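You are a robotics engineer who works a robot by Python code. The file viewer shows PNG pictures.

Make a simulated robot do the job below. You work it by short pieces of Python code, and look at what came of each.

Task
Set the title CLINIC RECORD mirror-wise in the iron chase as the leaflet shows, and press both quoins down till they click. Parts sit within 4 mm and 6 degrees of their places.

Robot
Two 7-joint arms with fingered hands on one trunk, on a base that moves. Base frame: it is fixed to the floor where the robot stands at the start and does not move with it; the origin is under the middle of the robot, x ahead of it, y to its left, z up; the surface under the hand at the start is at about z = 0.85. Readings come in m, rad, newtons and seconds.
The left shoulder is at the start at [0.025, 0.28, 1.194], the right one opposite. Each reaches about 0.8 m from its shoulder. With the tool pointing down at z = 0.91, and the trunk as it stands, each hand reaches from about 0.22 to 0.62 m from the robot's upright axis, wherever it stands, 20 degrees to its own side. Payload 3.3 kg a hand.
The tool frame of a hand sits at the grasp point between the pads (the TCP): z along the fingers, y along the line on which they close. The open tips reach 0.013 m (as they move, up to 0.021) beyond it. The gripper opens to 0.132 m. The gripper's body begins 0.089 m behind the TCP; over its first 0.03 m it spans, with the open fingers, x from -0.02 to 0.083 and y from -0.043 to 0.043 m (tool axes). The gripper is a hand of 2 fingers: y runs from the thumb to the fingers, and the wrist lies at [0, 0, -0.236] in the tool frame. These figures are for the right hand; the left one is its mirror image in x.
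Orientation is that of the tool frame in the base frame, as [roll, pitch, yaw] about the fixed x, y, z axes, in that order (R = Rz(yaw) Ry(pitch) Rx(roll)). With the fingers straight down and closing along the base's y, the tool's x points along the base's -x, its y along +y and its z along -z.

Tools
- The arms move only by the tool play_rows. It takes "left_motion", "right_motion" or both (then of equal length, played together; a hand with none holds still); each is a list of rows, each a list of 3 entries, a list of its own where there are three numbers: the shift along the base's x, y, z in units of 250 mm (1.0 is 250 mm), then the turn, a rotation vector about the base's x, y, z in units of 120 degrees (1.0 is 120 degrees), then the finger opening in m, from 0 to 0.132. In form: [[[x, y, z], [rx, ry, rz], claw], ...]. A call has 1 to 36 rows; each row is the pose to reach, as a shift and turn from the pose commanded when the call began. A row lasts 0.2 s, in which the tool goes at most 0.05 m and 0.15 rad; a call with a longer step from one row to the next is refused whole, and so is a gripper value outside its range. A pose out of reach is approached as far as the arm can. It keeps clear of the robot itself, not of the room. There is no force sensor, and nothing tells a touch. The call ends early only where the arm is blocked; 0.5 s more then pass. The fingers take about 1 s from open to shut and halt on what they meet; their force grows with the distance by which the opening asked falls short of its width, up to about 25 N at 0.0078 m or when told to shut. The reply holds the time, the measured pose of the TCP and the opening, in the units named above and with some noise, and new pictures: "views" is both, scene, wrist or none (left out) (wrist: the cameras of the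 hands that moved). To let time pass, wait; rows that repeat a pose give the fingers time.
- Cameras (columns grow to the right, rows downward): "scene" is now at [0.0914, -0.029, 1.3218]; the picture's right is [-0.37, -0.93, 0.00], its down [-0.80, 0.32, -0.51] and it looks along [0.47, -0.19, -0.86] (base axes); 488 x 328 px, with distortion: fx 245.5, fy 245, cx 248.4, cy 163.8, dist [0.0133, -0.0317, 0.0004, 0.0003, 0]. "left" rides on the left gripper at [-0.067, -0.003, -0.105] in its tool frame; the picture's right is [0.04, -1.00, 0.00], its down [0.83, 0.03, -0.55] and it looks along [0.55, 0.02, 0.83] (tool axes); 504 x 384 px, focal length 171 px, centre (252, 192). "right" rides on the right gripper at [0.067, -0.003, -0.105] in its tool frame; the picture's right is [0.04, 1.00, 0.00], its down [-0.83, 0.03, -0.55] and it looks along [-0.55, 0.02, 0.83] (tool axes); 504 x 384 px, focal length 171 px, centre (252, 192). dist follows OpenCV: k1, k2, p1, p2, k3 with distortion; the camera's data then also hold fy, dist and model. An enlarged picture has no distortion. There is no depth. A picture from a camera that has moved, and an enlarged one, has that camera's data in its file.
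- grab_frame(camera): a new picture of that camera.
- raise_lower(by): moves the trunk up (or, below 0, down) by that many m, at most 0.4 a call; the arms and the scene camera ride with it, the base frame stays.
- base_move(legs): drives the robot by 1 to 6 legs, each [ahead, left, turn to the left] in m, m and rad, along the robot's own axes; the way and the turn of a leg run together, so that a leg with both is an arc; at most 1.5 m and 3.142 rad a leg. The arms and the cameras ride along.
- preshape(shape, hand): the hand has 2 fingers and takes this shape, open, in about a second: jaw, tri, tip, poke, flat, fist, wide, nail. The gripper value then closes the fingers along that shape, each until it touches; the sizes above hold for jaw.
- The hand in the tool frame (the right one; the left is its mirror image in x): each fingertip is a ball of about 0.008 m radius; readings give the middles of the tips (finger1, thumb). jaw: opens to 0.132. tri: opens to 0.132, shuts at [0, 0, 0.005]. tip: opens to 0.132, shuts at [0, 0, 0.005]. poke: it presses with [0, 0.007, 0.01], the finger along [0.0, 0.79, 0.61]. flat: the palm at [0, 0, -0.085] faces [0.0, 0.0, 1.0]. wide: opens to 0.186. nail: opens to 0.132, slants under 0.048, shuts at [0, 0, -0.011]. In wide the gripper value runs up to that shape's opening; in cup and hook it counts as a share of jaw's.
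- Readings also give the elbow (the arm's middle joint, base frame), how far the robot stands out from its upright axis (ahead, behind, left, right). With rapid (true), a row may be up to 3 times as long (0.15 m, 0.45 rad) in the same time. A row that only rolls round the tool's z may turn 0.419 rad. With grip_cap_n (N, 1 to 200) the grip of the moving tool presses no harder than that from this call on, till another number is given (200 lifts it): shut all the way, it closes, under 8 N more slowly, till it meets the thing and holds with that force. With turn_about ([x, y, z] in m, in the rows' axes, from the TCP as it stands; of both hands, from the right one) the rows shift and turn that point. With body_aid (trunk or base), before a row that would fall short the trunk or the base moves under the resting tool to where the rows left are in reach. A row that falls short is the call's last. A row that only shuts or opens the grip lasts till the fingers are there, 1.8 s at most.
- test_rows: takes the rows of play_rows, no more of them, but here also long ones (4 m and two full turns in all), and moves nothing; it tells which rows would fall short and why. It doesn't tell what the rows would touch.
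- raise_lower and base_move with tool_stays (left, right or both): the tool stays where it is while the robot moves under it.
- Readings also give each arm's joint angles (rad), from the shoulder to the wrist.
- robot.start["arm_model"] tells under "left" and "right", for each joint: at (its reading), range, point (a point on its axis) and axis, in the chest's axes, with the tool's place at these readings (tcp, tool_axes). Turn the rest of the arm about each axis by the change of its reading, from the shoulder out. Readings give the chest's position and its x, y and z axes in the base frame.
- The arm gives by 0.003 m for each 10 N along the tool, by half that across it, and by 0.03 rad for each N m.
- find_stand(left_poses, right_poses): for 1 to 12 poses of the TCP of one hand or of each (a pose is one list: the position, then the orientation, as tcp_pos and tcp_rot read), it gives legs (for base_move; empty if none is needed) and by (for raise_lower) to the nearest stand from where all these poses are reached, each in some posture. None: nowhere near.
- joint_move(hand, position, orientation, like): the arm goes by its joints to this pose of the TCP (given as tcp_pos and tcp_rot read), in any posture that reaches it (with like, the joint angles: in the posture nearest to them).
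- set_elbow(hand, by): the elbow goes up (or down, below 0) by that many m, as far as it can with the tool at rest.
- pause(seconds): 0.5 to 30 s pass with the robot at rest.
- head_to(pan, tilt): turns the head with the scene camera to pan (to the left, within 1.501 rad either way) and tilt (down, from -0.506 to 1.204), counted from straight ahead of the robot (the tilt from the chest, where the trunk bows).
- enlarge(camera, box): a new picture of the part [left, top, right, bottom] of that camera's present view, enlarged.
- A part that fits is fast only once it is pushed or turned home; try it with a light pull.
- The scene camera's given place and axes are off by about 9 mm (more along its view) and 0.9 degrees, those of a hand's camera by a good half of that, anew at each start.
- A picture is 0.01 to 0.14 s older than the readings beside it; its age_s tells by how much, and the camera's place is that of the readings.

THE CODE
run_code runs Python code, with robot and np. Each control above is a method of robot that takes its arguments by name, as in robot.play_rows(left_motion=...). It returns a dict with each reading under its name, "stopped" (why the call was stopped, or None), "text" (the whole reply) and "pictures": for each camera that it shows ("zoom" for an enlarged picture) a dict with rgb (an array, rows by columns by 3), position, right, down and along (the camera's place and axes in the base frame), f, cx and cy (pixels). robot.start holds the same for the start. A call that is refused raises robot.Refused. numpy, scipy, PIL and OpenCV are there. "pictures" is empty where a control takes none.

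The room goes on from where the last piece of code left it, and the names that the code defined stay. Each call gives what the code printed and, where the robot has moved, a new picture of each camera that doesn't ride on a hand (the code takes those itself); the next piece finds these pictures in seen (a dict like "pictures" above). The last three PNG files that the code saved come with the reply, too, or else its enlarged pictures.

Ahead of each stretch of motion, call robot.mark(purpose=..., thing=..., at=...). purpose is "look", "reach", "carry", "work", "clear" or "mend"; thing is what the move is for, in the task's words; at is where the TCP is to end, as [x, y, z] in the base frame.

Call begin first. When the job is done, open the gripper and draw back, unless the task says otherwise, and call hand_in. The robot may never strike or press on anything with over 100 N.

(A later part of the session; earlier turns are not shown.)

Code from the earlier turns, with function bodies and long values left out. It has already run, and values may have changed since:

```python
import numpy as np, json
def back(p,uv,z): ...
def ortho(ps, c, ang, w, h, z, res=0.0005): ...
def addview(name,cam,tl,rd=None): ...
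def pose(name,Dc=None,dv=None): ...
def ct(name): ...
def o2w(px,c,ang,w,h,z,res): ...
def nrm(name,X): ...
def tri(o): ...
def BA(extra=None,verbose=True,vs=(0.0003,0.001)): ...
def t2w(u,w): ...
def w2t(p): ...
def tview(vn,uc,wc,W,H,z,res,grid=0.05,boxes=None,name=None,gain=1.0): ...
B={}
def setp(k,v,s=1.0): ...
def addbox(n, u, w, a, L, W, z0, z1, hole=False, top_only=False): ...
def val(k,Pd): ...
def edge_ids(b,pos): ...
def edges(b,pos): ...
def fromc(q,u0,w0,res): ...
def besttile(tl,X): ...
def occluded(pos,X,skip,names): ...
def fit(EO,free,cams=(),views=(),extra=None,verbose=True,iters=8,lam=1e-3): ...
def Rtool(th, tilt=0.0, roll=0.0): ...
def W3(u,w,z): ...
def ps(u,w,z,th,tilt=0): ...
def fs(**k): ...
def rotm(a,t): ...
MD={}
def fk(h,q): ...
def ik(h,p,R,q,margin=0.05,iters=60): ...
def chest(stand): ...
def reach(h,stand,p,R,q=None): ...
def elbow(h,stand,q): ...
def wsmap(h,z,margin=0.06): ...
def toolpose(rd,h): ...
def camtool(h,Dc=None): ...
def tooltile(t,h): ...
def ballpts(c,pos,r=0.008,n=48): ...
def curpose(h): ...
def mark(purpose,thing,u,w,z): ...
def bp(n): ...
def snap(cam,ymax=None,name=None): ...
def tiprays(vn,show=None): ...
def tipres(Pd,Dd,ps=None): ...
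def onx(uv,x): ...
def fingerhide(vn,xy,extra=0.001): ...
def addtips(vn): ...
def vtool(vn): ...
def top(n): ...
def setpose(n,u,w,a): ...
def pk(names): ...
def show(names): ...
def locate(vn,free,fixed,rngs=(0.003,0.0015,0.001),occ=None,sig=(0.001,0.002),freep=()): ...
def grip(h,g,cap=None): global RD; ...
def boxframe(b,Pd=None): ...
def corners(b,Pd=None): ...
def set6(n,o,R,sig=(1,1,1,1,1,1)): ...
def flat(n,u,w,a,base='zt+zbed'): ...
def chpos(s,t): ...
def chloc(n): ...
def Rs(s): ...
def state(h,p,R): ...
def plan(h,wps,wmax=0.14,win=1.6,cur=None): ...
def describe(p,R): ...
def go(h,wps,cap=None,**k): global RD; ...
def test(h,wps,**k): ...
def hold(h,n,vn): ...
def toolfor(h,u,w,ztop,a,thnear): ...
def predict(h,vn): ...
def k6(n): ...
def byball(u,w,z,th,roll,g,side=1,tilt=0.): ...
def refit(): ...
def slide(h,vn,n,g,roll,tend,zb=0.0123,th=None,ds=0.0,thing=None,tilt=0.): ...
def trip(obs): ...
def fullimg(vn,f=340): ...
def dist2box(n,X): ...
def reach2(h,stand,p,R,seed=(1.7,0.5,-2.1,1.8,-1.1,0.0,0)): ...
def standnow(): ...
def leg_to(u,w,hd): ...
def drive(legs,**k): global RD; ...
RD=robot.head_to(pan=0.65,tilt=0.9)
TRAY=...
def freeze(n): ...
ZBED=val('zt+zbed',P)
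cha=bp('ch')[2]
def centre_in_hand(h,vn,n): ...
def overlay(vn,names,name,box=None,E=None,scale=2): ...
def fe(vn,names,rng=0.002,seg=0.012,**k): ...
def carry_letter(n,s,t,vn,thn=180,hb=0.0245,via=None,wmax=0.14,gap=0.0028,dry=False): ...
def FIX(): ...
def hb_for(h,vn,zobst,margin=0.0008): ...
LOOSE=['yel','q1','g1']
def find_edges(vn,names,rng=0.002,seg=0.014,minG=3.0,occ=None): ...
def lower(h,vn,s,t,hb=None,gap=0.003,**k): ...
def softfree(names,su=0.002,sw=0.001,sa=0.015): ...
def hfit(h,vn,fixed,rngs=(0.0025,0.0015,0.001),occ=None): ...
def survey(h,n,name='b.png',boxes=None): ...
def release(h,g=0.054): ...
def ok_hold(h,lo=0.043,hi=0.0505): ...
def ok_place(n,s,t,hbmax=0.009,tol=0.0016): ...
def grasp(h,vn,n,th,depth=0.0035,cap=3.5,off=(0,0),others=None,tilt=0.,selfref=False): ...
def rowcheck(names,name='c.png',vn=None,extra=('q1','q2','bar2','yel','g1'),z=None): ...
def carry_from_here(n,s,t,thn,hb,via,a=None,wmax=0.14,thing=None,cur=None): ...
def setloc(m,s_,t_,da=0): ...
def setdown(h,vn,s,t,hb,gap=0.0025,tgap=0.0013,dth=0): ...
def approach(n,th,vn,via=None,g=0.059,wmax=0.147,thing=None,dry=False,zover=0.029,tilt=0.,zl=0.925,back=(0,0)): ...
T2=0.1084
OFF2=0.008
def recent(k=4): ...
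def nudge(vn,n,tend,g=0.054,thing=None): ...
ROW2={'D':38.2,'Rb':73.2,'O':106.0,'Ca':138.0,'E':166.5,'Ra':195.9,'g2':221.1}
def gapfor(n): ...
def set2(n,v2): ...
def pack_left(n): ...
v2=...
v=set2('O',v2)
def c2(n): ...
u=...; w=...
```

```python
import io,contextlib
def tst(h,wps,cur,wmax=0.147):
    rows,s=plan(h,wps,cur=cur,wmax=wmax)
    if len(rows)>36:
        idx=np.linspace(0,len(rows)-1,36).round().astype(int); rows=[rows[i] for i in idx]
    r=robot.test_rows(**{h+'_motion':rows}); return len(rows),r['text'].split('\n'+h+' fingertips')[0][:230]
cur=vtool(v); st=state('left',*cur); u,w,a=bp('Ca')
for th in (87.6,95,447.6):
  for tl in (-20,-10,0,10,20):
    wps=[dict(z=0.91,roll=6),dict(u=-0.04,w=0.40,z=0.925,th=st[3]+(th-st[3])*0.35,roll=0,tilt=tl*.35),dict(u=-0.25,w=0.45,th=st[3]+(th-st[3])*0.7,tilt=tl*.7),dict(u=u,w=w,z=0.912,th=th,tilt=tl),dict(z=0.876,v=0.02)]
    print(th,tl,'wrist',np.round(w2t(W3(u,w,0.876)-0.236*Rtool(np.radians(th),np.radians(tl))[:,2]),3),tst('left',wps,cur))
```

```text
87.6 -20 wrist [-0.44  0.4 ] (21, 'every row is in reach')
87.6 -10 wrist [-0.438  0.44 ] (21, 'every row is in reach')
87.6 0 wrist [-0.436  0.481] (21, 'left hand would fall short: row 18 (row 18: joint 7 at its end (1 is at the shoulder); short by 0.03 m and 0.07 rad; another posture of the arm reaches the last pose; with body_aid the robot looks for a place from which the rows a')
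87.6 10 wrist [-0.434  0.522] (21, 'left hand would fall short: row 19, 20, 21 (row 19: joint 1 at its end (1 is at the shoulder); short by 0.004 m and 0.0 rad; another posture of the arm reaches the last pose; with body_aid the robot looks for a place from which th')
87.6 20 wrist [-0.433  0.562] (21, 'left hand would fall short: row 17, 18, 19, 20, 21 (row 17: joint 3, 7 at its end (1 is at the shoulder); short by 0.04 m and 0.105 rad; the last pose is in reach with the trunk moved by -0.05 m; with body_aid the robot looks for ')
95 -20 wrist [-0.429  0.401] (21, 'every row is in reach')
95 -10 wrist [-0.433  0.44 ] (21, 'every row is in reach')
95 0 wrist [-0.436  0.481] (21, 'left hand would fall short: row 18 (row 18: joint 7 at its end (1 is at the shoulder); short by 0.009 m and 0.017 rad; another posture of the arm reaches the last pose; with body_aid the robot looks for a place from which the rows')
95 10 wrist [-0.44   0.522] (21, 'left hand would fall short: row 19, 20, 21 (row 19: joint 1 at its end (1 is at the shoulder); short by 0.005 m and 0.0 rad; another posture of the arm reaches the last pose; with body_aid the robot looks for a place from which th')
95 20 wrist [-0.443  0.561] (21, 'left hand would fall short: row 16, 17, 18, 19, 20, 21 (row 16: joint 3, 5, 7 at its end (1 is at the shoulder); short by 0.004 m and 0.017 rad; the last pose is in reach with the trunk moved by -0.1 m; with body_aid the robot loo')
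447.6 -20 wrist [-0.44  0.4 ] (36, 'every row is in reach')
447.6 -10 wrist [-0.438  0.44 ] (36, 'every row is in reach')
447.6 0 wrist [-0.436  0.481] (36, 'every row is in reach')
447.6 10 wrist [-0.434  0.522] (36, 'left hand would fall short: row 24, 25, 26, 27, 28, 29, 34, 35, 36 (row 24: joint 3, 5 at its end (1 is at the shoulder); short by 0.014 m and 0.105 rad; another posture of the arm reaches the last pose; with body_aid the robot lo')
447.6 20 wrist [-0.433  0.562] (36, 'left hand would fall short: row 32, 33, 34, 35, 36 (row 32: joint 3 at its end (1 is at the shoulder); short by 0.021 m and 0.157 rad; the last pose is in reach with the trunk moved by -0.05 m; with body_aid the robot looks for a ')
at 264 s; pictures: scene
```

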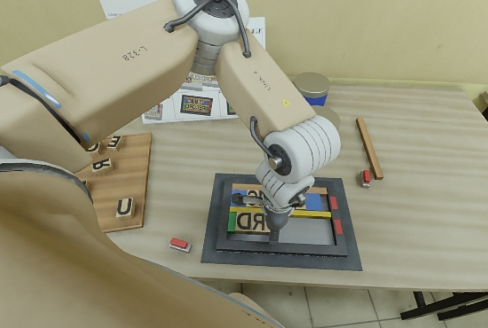

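```python
def nudge(vn,n,tend,g=0.054,thing=None):
    h='left'; cur=vtool(vn); s0,t0,_=chloc(n); th=180+cha; tf=t0+0.0247; tl=state(h,*cur)[4]; tl=tl if abs(tl)>3 else 0.
    pts=[(tf+0.0103,0.0243,7),(max(tf+0.0055,tend+0.0247+0.009),0.0223,9),(tend+0.0247+0.0078,0.019,11)]
    wps=[dict(byball(*chpos(s0,t),ZBED+z,th,ro,g,tilt=tl),v=0.0035,n=1.0) for t,z,ro in pts]
    if not test(h,wps,cur=cur): return None
    mark('work',thing or 'letter '+n[0],wps[-1]['u'],wps[-1]['w'],wps[-1]['z']); go(h,wps,cur=cur)
    setloc(n,s0*1e3,tend*1e3); return survey(h,n,name='c.png')
def approach(n,th,vn,via=None,g=0.059,wmax=0.147,thing=None,dry=False,zover=0.029,tilt=0.,zl=0.925,back=(0,0)):
    h='left'; cur=vtool(vn); st=state(h,*cur); u,w,a=bp(n); th=th+((a-th+45)%90-45); zt_=top(n)
    pts=via if via is not None else [(-0.1,0.425),(-0.26,max(0.385,w))]
    pts=[st[:2]]+[np.array(p) for p in pts]+[np.array([u,w])]; ln=np.cumsum([0]+[np.linalg.norm(b-a) for a,b in zip(pts[:-1],pts[1:])])
    wps=[]
    if np.any(back): wps.append(dict(u=st[0]+back[0],w=st[1]+back[1],v=0.004,n=1.3))
    wps+=[dict(z=max(st[2]+0.015,0.908),roll=st[5]*0.6,v=0.012)]
    for p,l in list(zip(pts,ln))[1:-1]: wps.append(dict(u=p[0],w=p[1],z=zl,th=st[3]+(th-st[3])*l/ln[-1],tilt=st[4]+(tilt-st[4])*l/ln[-1],roll=0,g=g))
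    wps+=[dict(u=u,w=w,z=zt_+zover+0.008,th=th,tilt=tilt,roll=0,g=g,v=0.036),dict(z=zt_+zover,v=0.012)]
    if not test(h,wps,cur=cur,wmax=wmax) or dry: return None
    mark('reach',thing or 'letter '+n[0],u,w,zt_); go(h,wps,cur=cur,wmax=wmax)
    v=snap(h); oth=[m for m in TRAY+LOOSE if m!=n]
    locate(v,[],oth+[n],rngs=(0.004,0.002)); E=locate(v,[n],oth,rngs=(0.0015,0.001))
    tview(v,u,w,0.2,0.16,zt_,0.0002,boxes=TRAY+LOOSE,name='b.png')
    return v
v1=approach('Ca',87.7,v,via=[(-0.04,0.40),(-0.25,0.45)],g=0.0575,back=(0,-0.003),tilt=-14)
```

```text
22 rows: every row is in reach
22 rows; stopped: None | aim [-436.2  481.   904. ] [ 87.56 -14.     0.  ] | at u -437.7 w 479.1 z 904.2 th 87.59 tilt -13.64 roll -0.05 | width 0.0571
  q [1.096, 1.876, -1.702, 1.316, -0.773, 0.255, -3.007] tips [[-0.0004, 0.0372, 0.0048], [0.0001, -0.0369, 0.005]] t 269.3
L90 n 70 med 0.61 inl 0.79 dv [ 1.2 -0.6  0.2  1.1  0.   0.5] {'G': 13, 'E': 9, 'F': 8, 'Ra': 7, 'P': 0, 'U': 6, 'q1': 0, 'Ca': 12}
  tool u -437.7 w 480.4 z 904.4 th 87.61 tilt -13.61 roll -0.10
L90 n 68 med 0.45 inl 0.9 dv [ 1.1 -0.4  0.5  1.1 -0.7  1.5] {'Ca': 13, 'G': 13, 'E': 11, 'F': 9, 'Ra': 7, 'P': 0, 'U': 8, 'q1': 0}
  Ca [-436.57, 480.71, -92.02]
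  tool u -437.9 w 480.3 z 904.6 th 87.66 tilt -13.65 roll -0.12
at 269 s; pictures: scene, b.png
```

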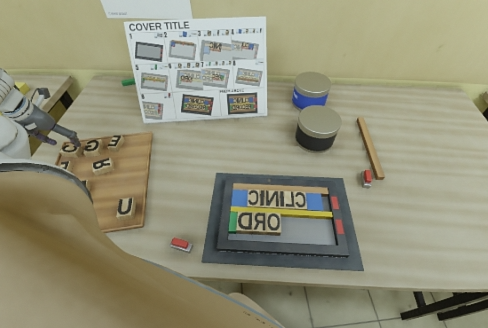

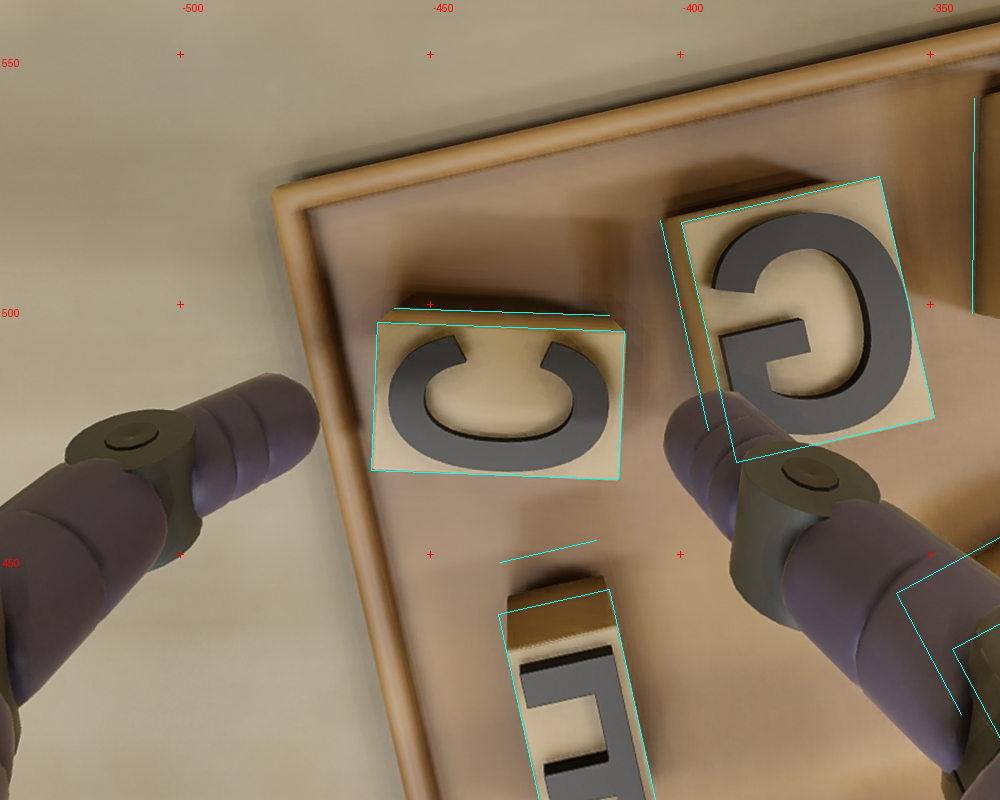

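```python
print(np.round(w2t(pose('L84')[0]),4),pose('L84')[0][2],np.round(w2t(pose(v1)[0]),4),pose(v1)[0][2])
tview('L84',-0.21,0.44,0.05,0.04,0.854,0.00005,grid=0.01,name='a.png')
tview(v1,-0.47,0.48,0.05,0.04,0.854,0.00005,grid=0.01,name='c.png')
locate(v1,['G','F'],['Ca','E','Ra','U'],rngs=(0.002,0.001))
u,w,a=bp('Ca'); print(tst('left',[dict(u=u-0.002,w=w+0.002,z=0.89,th=88,tilt=-14,v=0.008),dict(z=0.876,v=0.006)],vtool(v1)))
print(np.round(c2('Ca')[:4]*1000,1)); print(np.round(c2('G')[:4]*1000,1))
```

```text
[-0.3148  0.4657] 1.0036454654701836 [-0.434   0.5194] 1.0171916694567733
L90 n 66 med 0.42 inl 0.89 dv [ 1.1 -0.3  0.4  0.8 -0.6  1.7] {'G': 13, 'F': 7, 'Ca': 13, 'E': 11, 'Ra': 7, 'U': 8}
  G [-374.55, 496.92, 12.94]
  F [-420.15, 416.82, 12.61]
  tool u -437.9 w 480.3 z 904.6 th 87.67 tilt -13.65 roll -0.11
(6, 'every row is in reach')
[[-411.4  494.7]
 [-412.4  465. ]
 [-461.8  466.8]
 [-460.7  496.4]]
[[-399.9  516.5]
 [-360.3  525.6]
 [-349.2  477.4]
 [-388.8  468.3]]
at 269 s; pictures: scene, a.png, c.png
```

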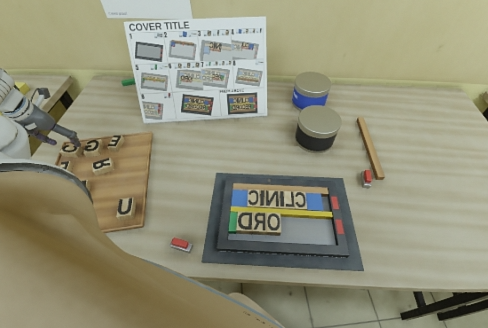

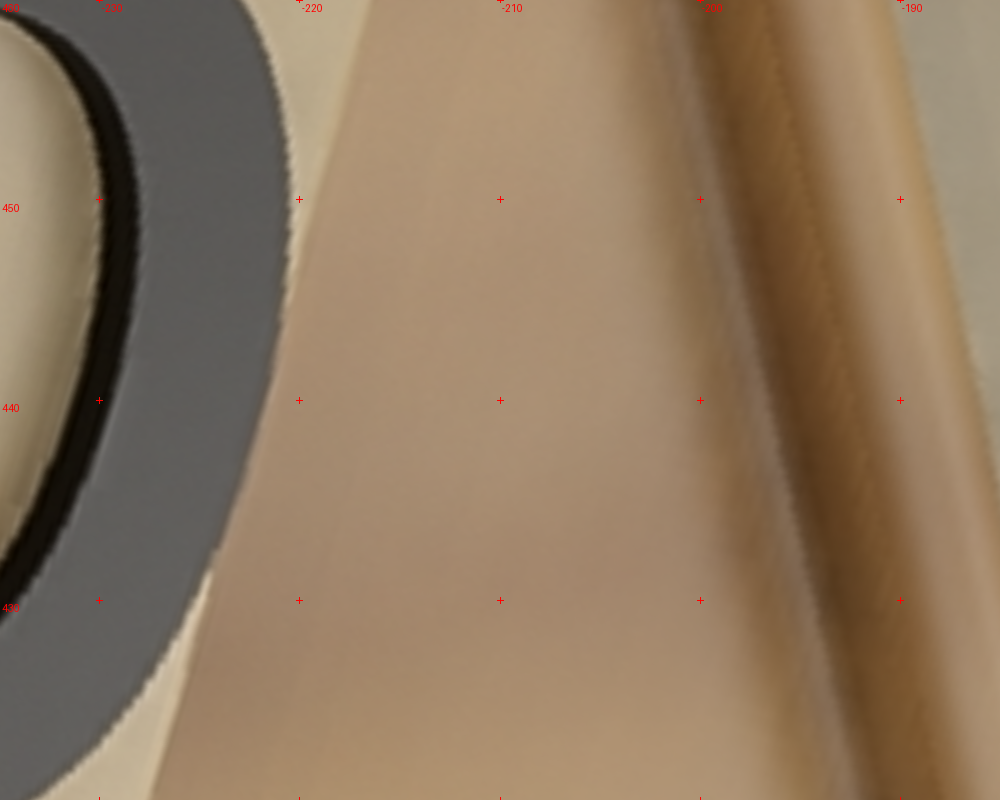

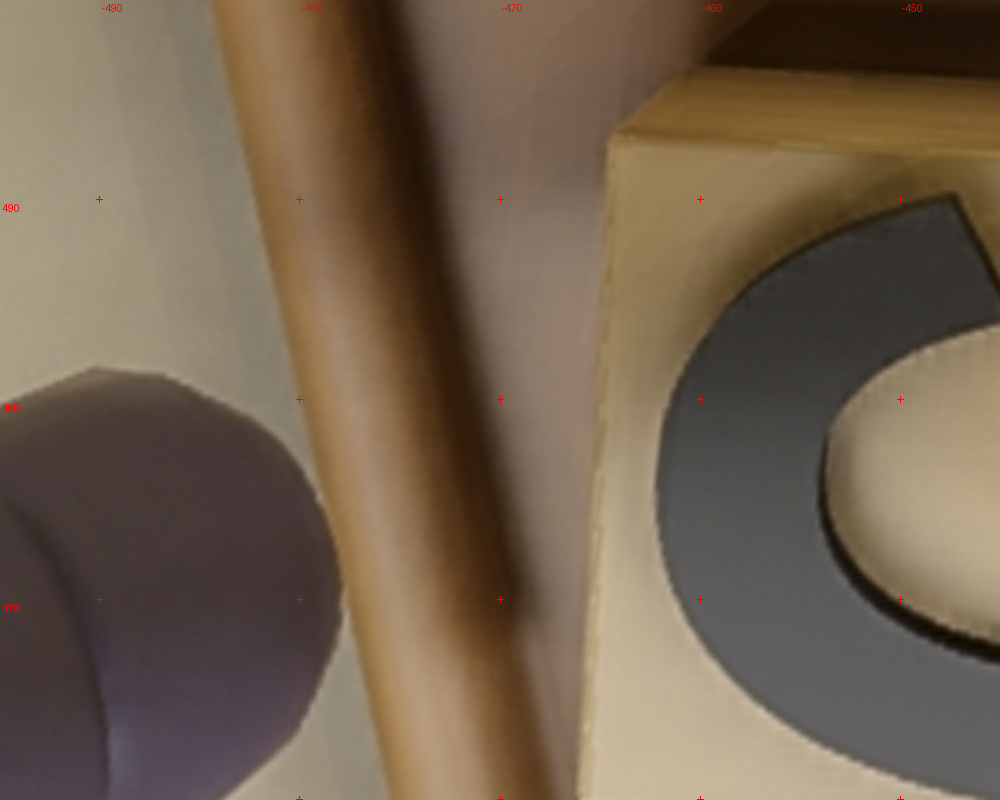

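```python
n='Ca'
v=grasp('left',v1,n,88,cap=3,depth=0.0031,off=(-0.0018,0.0030),others=TRAY+LOOSE,tilt=-14)
print(ok_hold('left'))
if ok_hold('left'):
    v2=carry_letter(n,ROW2[n]/1000,T2+OFF2,v,via=[(-0.26,0.455),(-0.02,0.40)],hb=0.029,wmax=0.147,gap=gapfor(n))
```

```text
6 rows; stopped: None | aim [-439.5  481.4  876.8] [ 87.98 -14.     0.  ] | at u -439.9 w 479.9 z 877.5 th 88.28 tilt -14.02 roll 0.35 | width 0.0571
  q [0.969, 1.817, -1.768, 1.279, -0.571, 0.302, -2.908] tips [[-0.0001, 0.035, 0.0039], [0.0001, -0.0369, 0.005]] t 270.8
grip 0.0 -> 0.047 [[0.0002, 0.0343, 0.0053], [0.0006, -0.0294, 0.006]] dt 1.1 None | u -440.7 w 480.1 z 877.1 th 88.27 tilt -14.01 roll 0.25
L91 n 41 med 0.39 inl 0.95 dv [ 1.4 -0.7  0.  -1.5  0.8  1. ] {'G': 10, 'E': 11, 'F': 8, 'Ra': 8, 'P': 0, 'U': 2, 'q1': 0}
  tool u -440.4 w 481.6 z 877.1 th 88.35 tilt -14.01 roll 0.35
L91 n 54 med 0.39 inl 0.91 dv [ 1.5 -0.7  0.1 -0.8  1.5  1.4] {'Ca': 11, 'G': 10, 'E': 11, 'F': 8, 'Ra': 8, 'P': 0, 'U': 1, 'q1': 0}
  Ca [-442.34, 480.61, -91.44]
  tool u -440.4 w 481.6 z 877.2 th 88.37 tilt -13.96 roll 0.33
  in hand [1.55 1.9  1.81]
True
23 rows: every row is in reach
23 rows; stopped: None | aim [197.8 273.8 909.5] [179.88 -13.96   0.33] | at u 199.0 w 271.3 z 908.5 th 179.50 tilt -14.22 roll 0.11 | width 0.0467
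  q [1.751, -0.126, -2.108, 1.494, -1.232, 0.349, 0.593] tips [[0.0007, 0.0324, 0.0052], [0.0006, -0.0294, 0.006]] t 277.8
L92 n 203 med 0.61 inl 0.88 dv [ 0.3 -3.4  1.3  3.4 -0.5 -1.6] own 14
  held Ca s 145.19 t 116.96 a -0.47 bottom over bed 28.48 tx -0.17 ty 1.86 | tool u 201.6 w 272.8 z 909.7 th 179.39 tilt -14.41 roll 0.05
  row {'g1': [9.6, 109.3, -1.0], 'D': [39.1, 108.6, -0.2], 'Rb': [72.9, 108.6, -0.3], 'O': [106.3, 108.7, -0.2], 'yel': [125.1, 77.2, 89.6]}
  in hand [2.12 1.46 2.35]
at 278 s; pictures: scene, a.png, b.png
```

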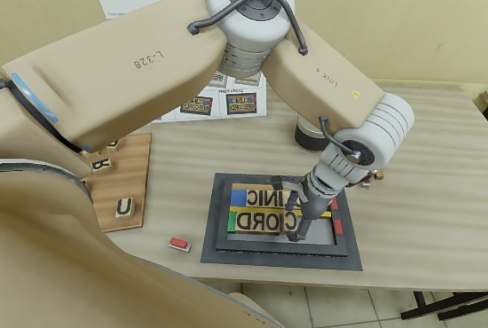

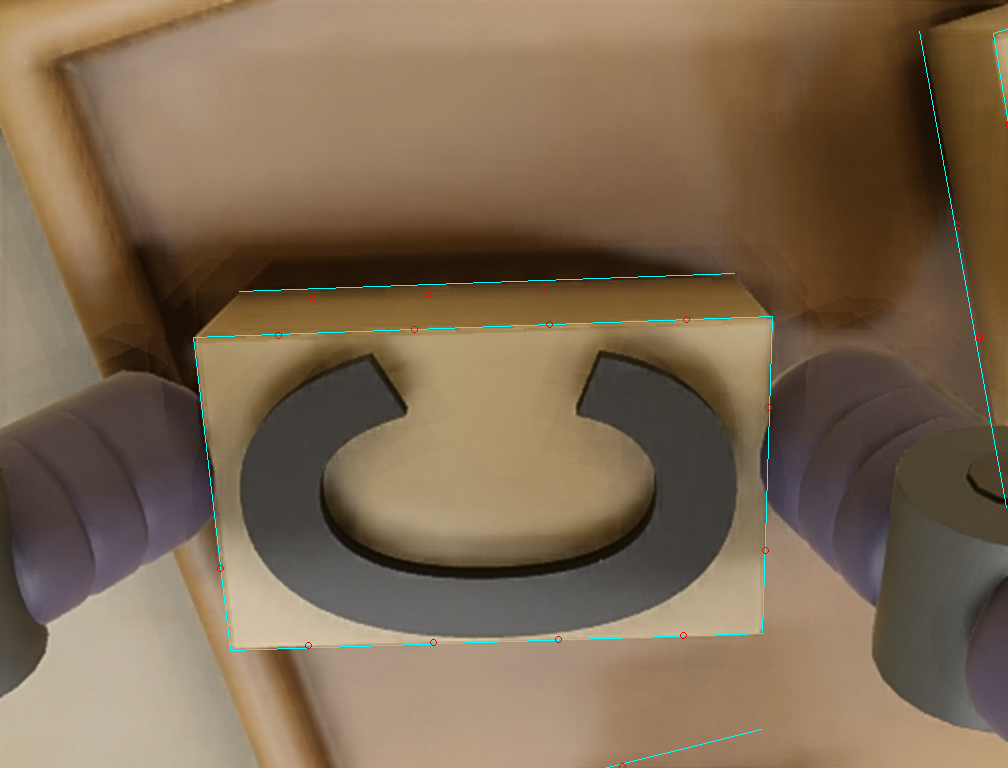

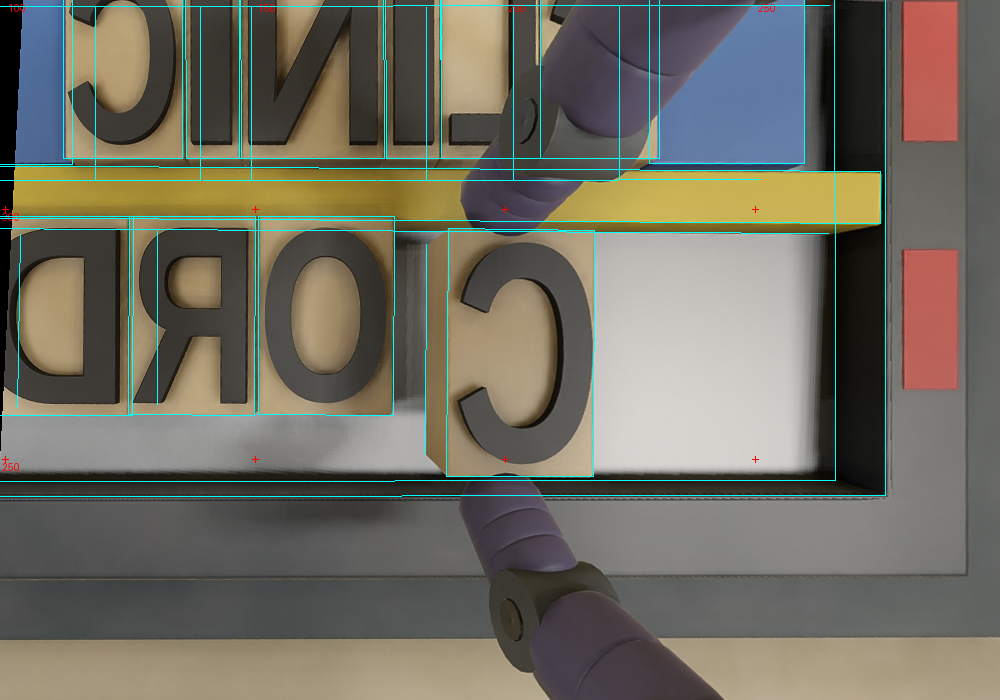

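```python
v=set2('Ca',v2)
```

```text
hb 5.2
7 rows; stopped: None | aim [194.4 273.3 886.4] [ 1.7987e+02 -1.4410e+01  5.0000e-02] | at u 195.0 w 273.2 z 887.4 th 179.93 tilt -14.00 roll 0.55 | width 0.0471
  q [1.7, -0.122, -2.136, 1.482, -1.208, 0.297, 0.599] tips [[0.0007, 0.0324, 0.0052], [0.0, -0.0286, 0.0037]] t 279.6
L93 n 182 med 0.54 inl 0.87 dv [-0.2 -2.3  0.7  4.9 -3.3  0.7] own 15
  held Ca s 140.21 t 115.81 a -0.14 bottom over bed 6.60 tx 0.58 ty 1.88 | tool u 196.5 w 274.2 z 887.9 th 179.98 tilt -14.34 roll 0.61
  row {'g1': [9.6, 109.3, -1.0], 'D': [38.7, 108.6, -0.9], 'Rb': [72.9, 108.6, -0.3], 'O': [106.3, 108.7, -0.3], 'yel': [125.1, 77.2, 89.6]}
  in hand [2.23 1.71 2.37]
NOT OK
at 280 s; pictures: scene, a.png
```

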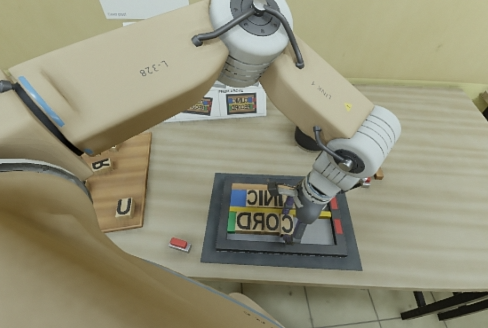

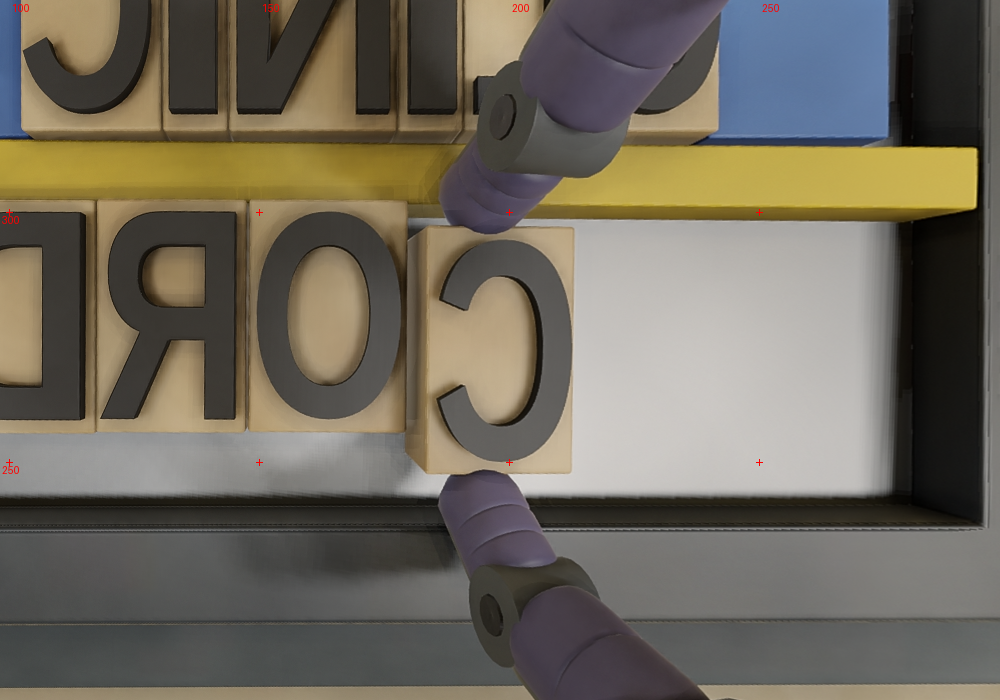

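```python
cur=vtool(v); st=state('left',*cur)
go('left',[dict(u=st[0]-0.0024,z=st[2]-0.001,v=0.003,n=1)],cur=cur)
v=snap('left'); hfit('left',v,FIX()); n='Ca'
if abs(chloc(n)[0]-0.138)<0.002:
    pack_left(n); v=release('left'); s_,t_,a_=chloc(n)
    if abs(s_*1e3-ROW2[n])>4 or abs(t_-T2-OFF2)>0.003 or abs(a_)>4: print('odd landing')
    else: v=nudge(v,n,T2)
```

```text
3 rows; stopped: None | aim [194.1 274.2 886.9] [179.98 -14.34   0.61] | at u 193.2 w 273.3 z 887.2 th 179.99 tilt -13.98 roll 0.81 | width 0.0474
  q [1.7, -0.115, -2.135, 1.497, -1.208, 0.288, 0.607] tips [[0.0007, 0.0324, 0.0052], [0.0, -0.0286, 0.0037]] t 280.5
L94 n 184 med 0.51 inl 0.85 dv [ 0.1 -1.8  0.2  6.3 -1.1 -0.9] own 16
  held Ca s 137.69 t 115.92 a -0.20 bottom over bed 6.03 tx 0.88 ty 1.20 | tool u 194.1 w 274.0 z 887.1 th 179.92 tilt -14.35 roll 0.71
  row {'g1': [9.6, 109.3, -1.0], 'D': [38.0, 108.5, -1.4], 'Rb': [72.8, 108.5, -0.4], 'O': [105.9, 108.7, -0.4], 'yel': [125.1, 77.2, 89.6]}
  in hand [2.14 1.64 2.22]
grip 0.054 -> 0.0506 [[0.0004, 0.0346, 0.0041], [0.0, -0.0295, 0.0046]] dt 2.9 None | u 192.9 w 272.2 z 885.4 th 179.89 tilt -14.02 roll 0.47
L95 med 0.65 inl 0.88 tool u 193.7 w 273.2 z 887.0 th 179.89 tilt -14.40 roll 0.48
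  row {'g1': [9.6, 109.3, -1.0], 'D': [37.7, 108.6, -0.7], 'Rb': [72.8, 108.5, -0.3], 'O': [105.6, 108.7, -0.4], 'Ca': [137.7, 117.5, -1.0], 'yel': [125.1, 77.0, 89.6]}
7 rows: every row is in reach
7 rows; stopped: None | aim [198.5 280.9 888. ] [180.06 -14.4   11.  ] | at u 196.2 w 280.8 z 886.3 th 180.29 tilt -14.14 roll 10.68 | width 0.0531
  q [1.705, -0.218, -2.162, 1.52, -1.267, 0.18, 0.71] tips [[0.0004, 0.0346, 0.0041], [0.0001, -0.0339, 0.004]] t 285.3
L96 med 0.89 inl 0.82 tool u 197.5 w 281.4 z 886.1 th 180.29 tilt -14.49 roll 10.76
  row {'g1': [9.6, 109.3, -1.0], 'D': [38.9, 108.8, -0.0], 'Rb': [72.9, 108.6, -0.3], 'O': [105.5, 108.9, -0.4], 'Ca': [138.2, 108.4, -0.1], 'yel': [125.4, 76.1, -90.0]}
at 285 s; pictures: scene, b.png, c.png
```

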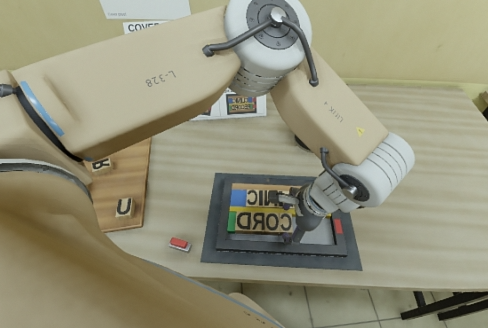

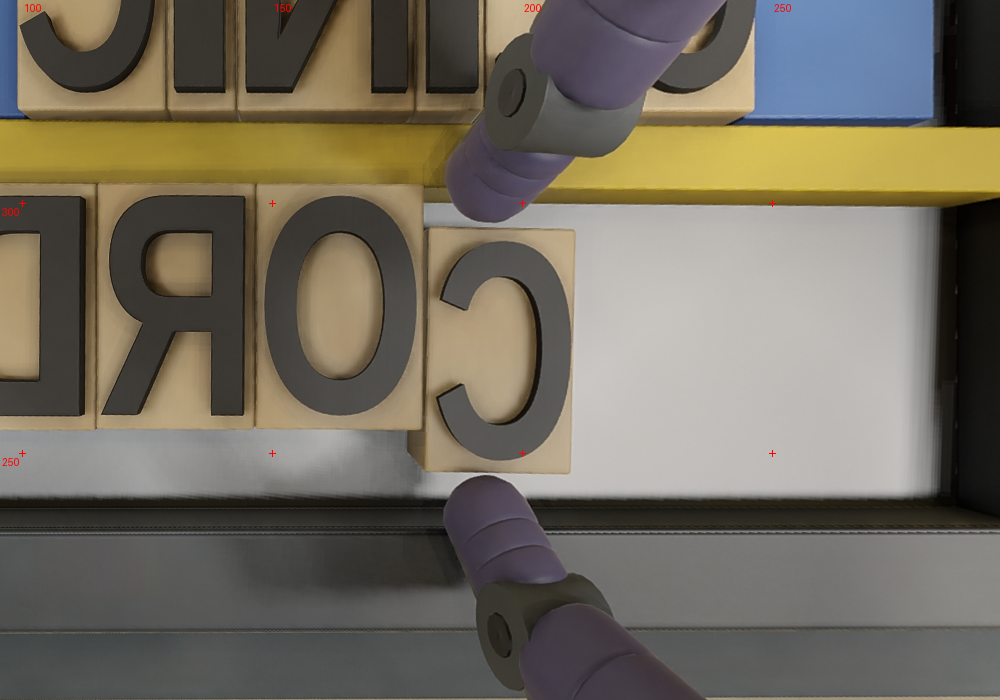

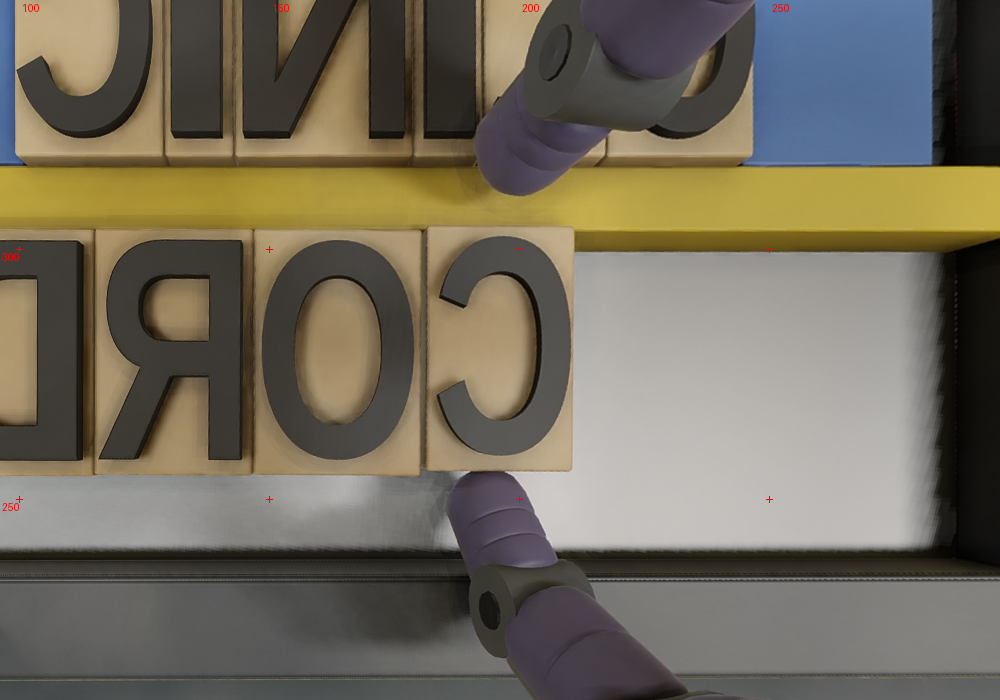

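```python
T2=0.1090
v1=approach('E',179,v,via=[(-0.02,0.40),(-0.19,0.47)],g=0.058,back=(0,-0.003))
```

```text
20 rows: every row is in reach
20 rows; stopped: None | aim [-314.5  519.7  904. ] [179.31   0.     0.  ] | at u -318.6 w 520.4 z 902.5 th 179.35 tilt 0.37 roll -0.14 | width 0.0583
  q [2.007, 1.454, -2.384, 1.138, -1.229, 0.213, -1.281] tips [[-0.001, 0.0375, 0.0054], [-0.0004, -0.0375, 0.004]] t 289.7
L97 n 67 med 0.64 inl 0.87 dv [-0.8 -0.2 -0.  -2.4 -1.5  2.6] {'G': 14, 'F': 7, 'Ra': 8, 'P': 9, 'U': 8, 'q1': 1, 'E': 11}
  tool u -317.9 w 520.2 z 902.6 th 179.49 tilt 0.45 roll -0.01
L97 n 62 med 0.55 inl 0.98 dv [-0.7 -0.1 -0.1 -2.8 -1.   3.2] {'E': 12, 'G': 14, 'F': 7, 'Ra': 8, 'P': 9, 'U': 10, 'q1': 1}
  E [-314.68, 519.59, -1.48]
  tool u -318.0 w 520.2 z 902.5 th 179.53 tilt 0.49 roll -0.02
at 290 s; pictures: scene, b.png
```

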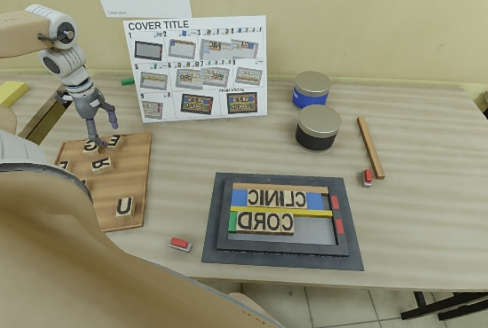

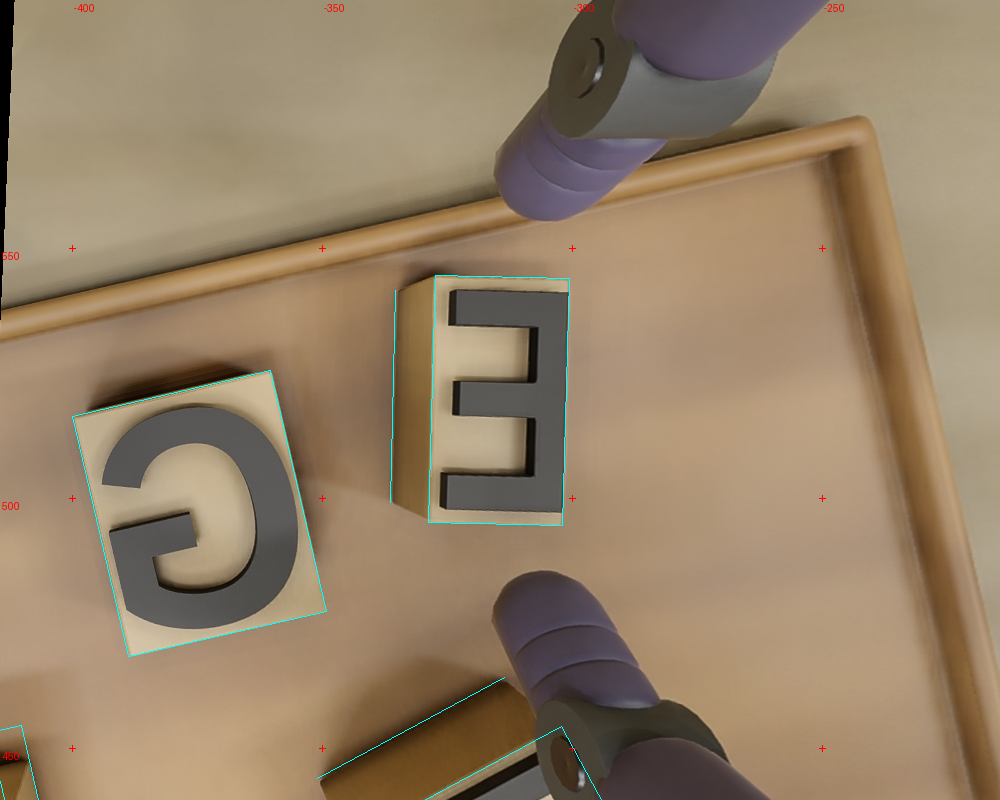

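```python
n='E'; ROW2['E']=166.2; ROW2['Ra']=195.5
v=grasp('left',v1,n,179,cap=3,depth=0.0034,off=(0,0.001),others=TRAY+LOOSE)
print(ok_hold('left'))
if ok_hold('left'):
    v2=carry_letter(n,ROW2[n]/1000,T2+OFF2,v,via=[(-0.19,0.475),(0.02,0.395)],hb=0.029,wmax=0.147,gap=gapfor(n))
```

```text
6 rows; stopped: None | aim [-314.7  518.6  876.6] [178.52   0.     0.  ] | at u -314.9 w 519.7 z 876.9 th 178.03 tilt 0.10 roll 0.17 | width 0.0583
  q [1.873, 1.436, -2.358, 1.157, -1.117, 0.23, -1.244] tips [[-0.001, 0.0375, 0.0054], [-0.0004, -0.0375, 0.004]] t 291.3
grip 0.0 -> 0.0473 [[-0.0001, 0.0314, 0.0055], [0.0001, -0.0314, 0.0044]] dt 1.1 None | u -314.8 w 519.4 z 876.7 th 178.06 tilt 0.11 roll 0.20
L98 n 43 med 0.39 inl 0.88 dv [-0.9 -0.2 -0.4 -1.3 -1.   3.7] {'G': 14, 'F': 3, 'Ra': 8, 'P': 3, 'U': 10, 'q1': 0}
  tool u -314.2 w 519.0 z 876.3 th 178.27 tilt 0.15 roll 0.28
L98 n 52 med 0.36 inl 0.98 dv [-0.9 -0.1 -0.4 -1.7 -1.2  3.9] {'E': 11, 'G': 14, 'F': 3, 'Ra': 8, 'P': 3, 'U': 12, 'q1': 0}
  E [-314.8, 519.44, -1.67]
  tool u -314.2 w 519.0 z 876.4 th 178.28 tilt 0.16 roll 0.31
  in hand [-0.65 -0.41  1.36]
True
21 rows: every row is in reach
21 rows; stopped: None | aim [227.7 270.9 908.7] [1.8001e+02 1.6000e-01 3.1000e-01] | at u 228.0 w 270.5 z 909.8 th 179.63 tilt -0.22 roll 0.27 | width 0.0469
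  q [1.705, 0.054, -1.939, 1.689, -1.203, 0.077, 0.653] tips [[-0.0001, 0.0314, 0.0055], [0.0001, -0.0314, 0.0044]] t 297.7
L99 n 189 med 0.6 inl 0.9 dv [-0.1 -2.3  1.1  5.1 -3.1 -0.8] own 15
  held E s 171.76 t 116.27 a 0.01 bottom over bed 30.28 tx 0.07 ty -0.25 | tool u 229.6 w 271.4 z 910.5 th 179.58 tilt -0.55 roll 0.31
  row {'D': [38.9, 108.8, -0.0], 'Rb': [72.8, 108.3, -0.1], 'O': [105.6, 108.5, -0.3], 'Ca': [138.5, 108.0, -0.2], 'yel': [125.3, 76.2, 89.9]}
  in hand [ 0.11 -0.62  1.86]
at 298 s; pictures: scene, a.png, b.png
```

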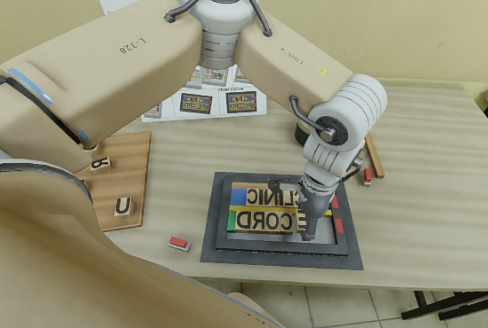

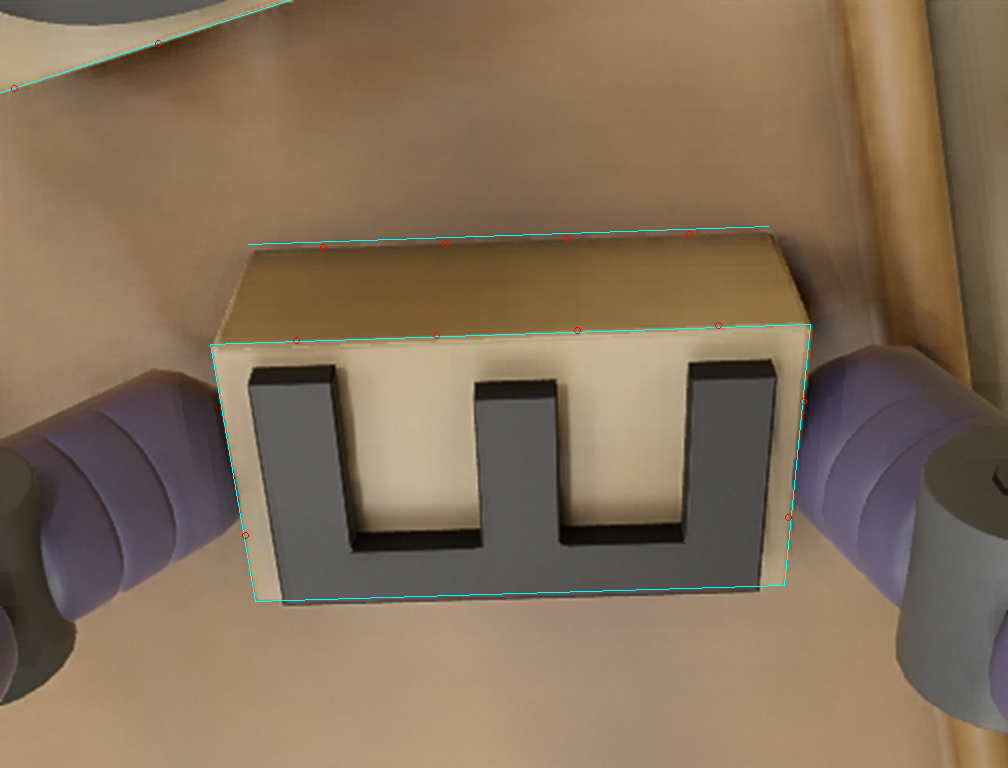

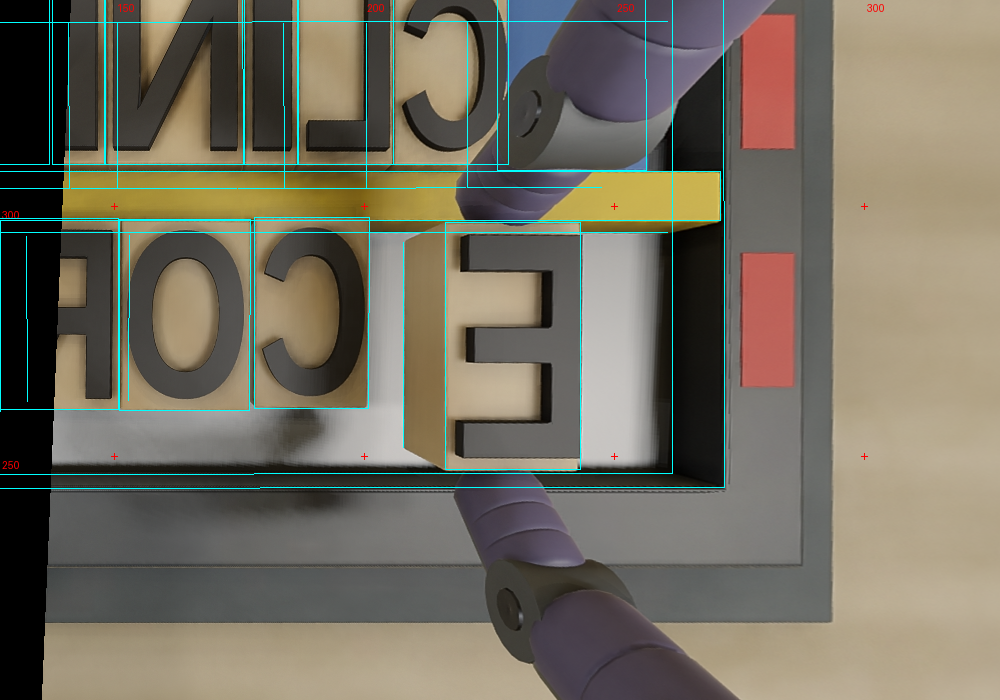

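```python
ROW2['E']=165.8
v=set2('E',v2)
```

```text
hb 6.2
7 rows; stopped: None | aim [223.6 270.7 886.4] [179.57  -0.55   0.31] | at u 222.3 w 270.9 z 886.5 th 179.84 tilt -0.33 roll 0.37 | width 0.0469
  q [1.653, 0.058, -1.972, 1.681, -1.175, 0.021, 0.639] tips [[-0.0001, 0.0314, 0.0055], [0.0001, -0.0314, 0.0044]] t 299.3
L100 n 169 med 0.44 inl 0.88 dv [-0.2 -2.2  0.3  1.  -1.1 -5.2] own 11
  held E s 166.24 t 116.34 a -0.15 bottom over bed 6.88 tx 0.08 ty -0.49 | tool u 224.2 w 271.3 z 886.7 th 179.54 tilt -0.40 roll 0.40
  row {'D': [38.9, 108.8, -0.0], 'Rb': [73.0, 108.4, -0.1], 'O': [105.6, 108.3, -0.3], 'Ca': [137.4, 108.0, 0.2], 'yel': [125.1, 76.2, 89.9]}
  in hand [-0.09 -0.67  1.47]
grip 0.054 -> 0.0518 [[0.0003, 0.0338, 0.0052], [-0.0006, -0.0328, 0.0045]] dt 1.0 None | u 222.5 w 269.7 z 886.7 th 179.68 tilt -0.36 roll 0.50
L101 med 0.59 inl 0.82 tool u 223.6 w 270.5 z 886.5 th 179.47 tilt -0.50 roll 0.45
  row {'D': [38.1, 108.8, 0.0], 'Rb': [72.8, 107.9, -0.1], 'O': [105.9, 108.3, -0.3], 'Ca': [137.3, 107.7, -0.1], 'E': [165.1, 117.7, -0.3], 'yel': [125.2, 76.1, 89.9]}
7 rows: every row is in reach
7 rows; stopped: None | aim [223.  280.4 888.4] [180.06   0.    11.  ] | at u 221.5 w 280.2 z 887.7 th 180.55 tilt 0.31 roll 10.32 | width 0.0544
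  q [1.669, -0.026, -2.002, 1.744, -1.253, -0.12, 0.801] tips [[0.0005, 0.0343, 0.0046], [-0.0002, -0.0352, 0.0043]] t 302.0
L102 med 0.6 inl 0.82 tool u 222.2 w 281.0 z 887.7 th 180.47 tilt 0.09 roll 10.41
  row {'D': [38.1, 108.8, 0.0], 'Rb': [73.6, 108.2, -0.2], 'O': [105.7, 108.4, -0.2], 'Ca': [137.1, 108.2, 0.1], 'E': [165.7, 108.4, -0.5], 'yel': [125.2, 76.0, 89.9]}
at 302 s; pictures: scene, a.png, b.png, c.png
```

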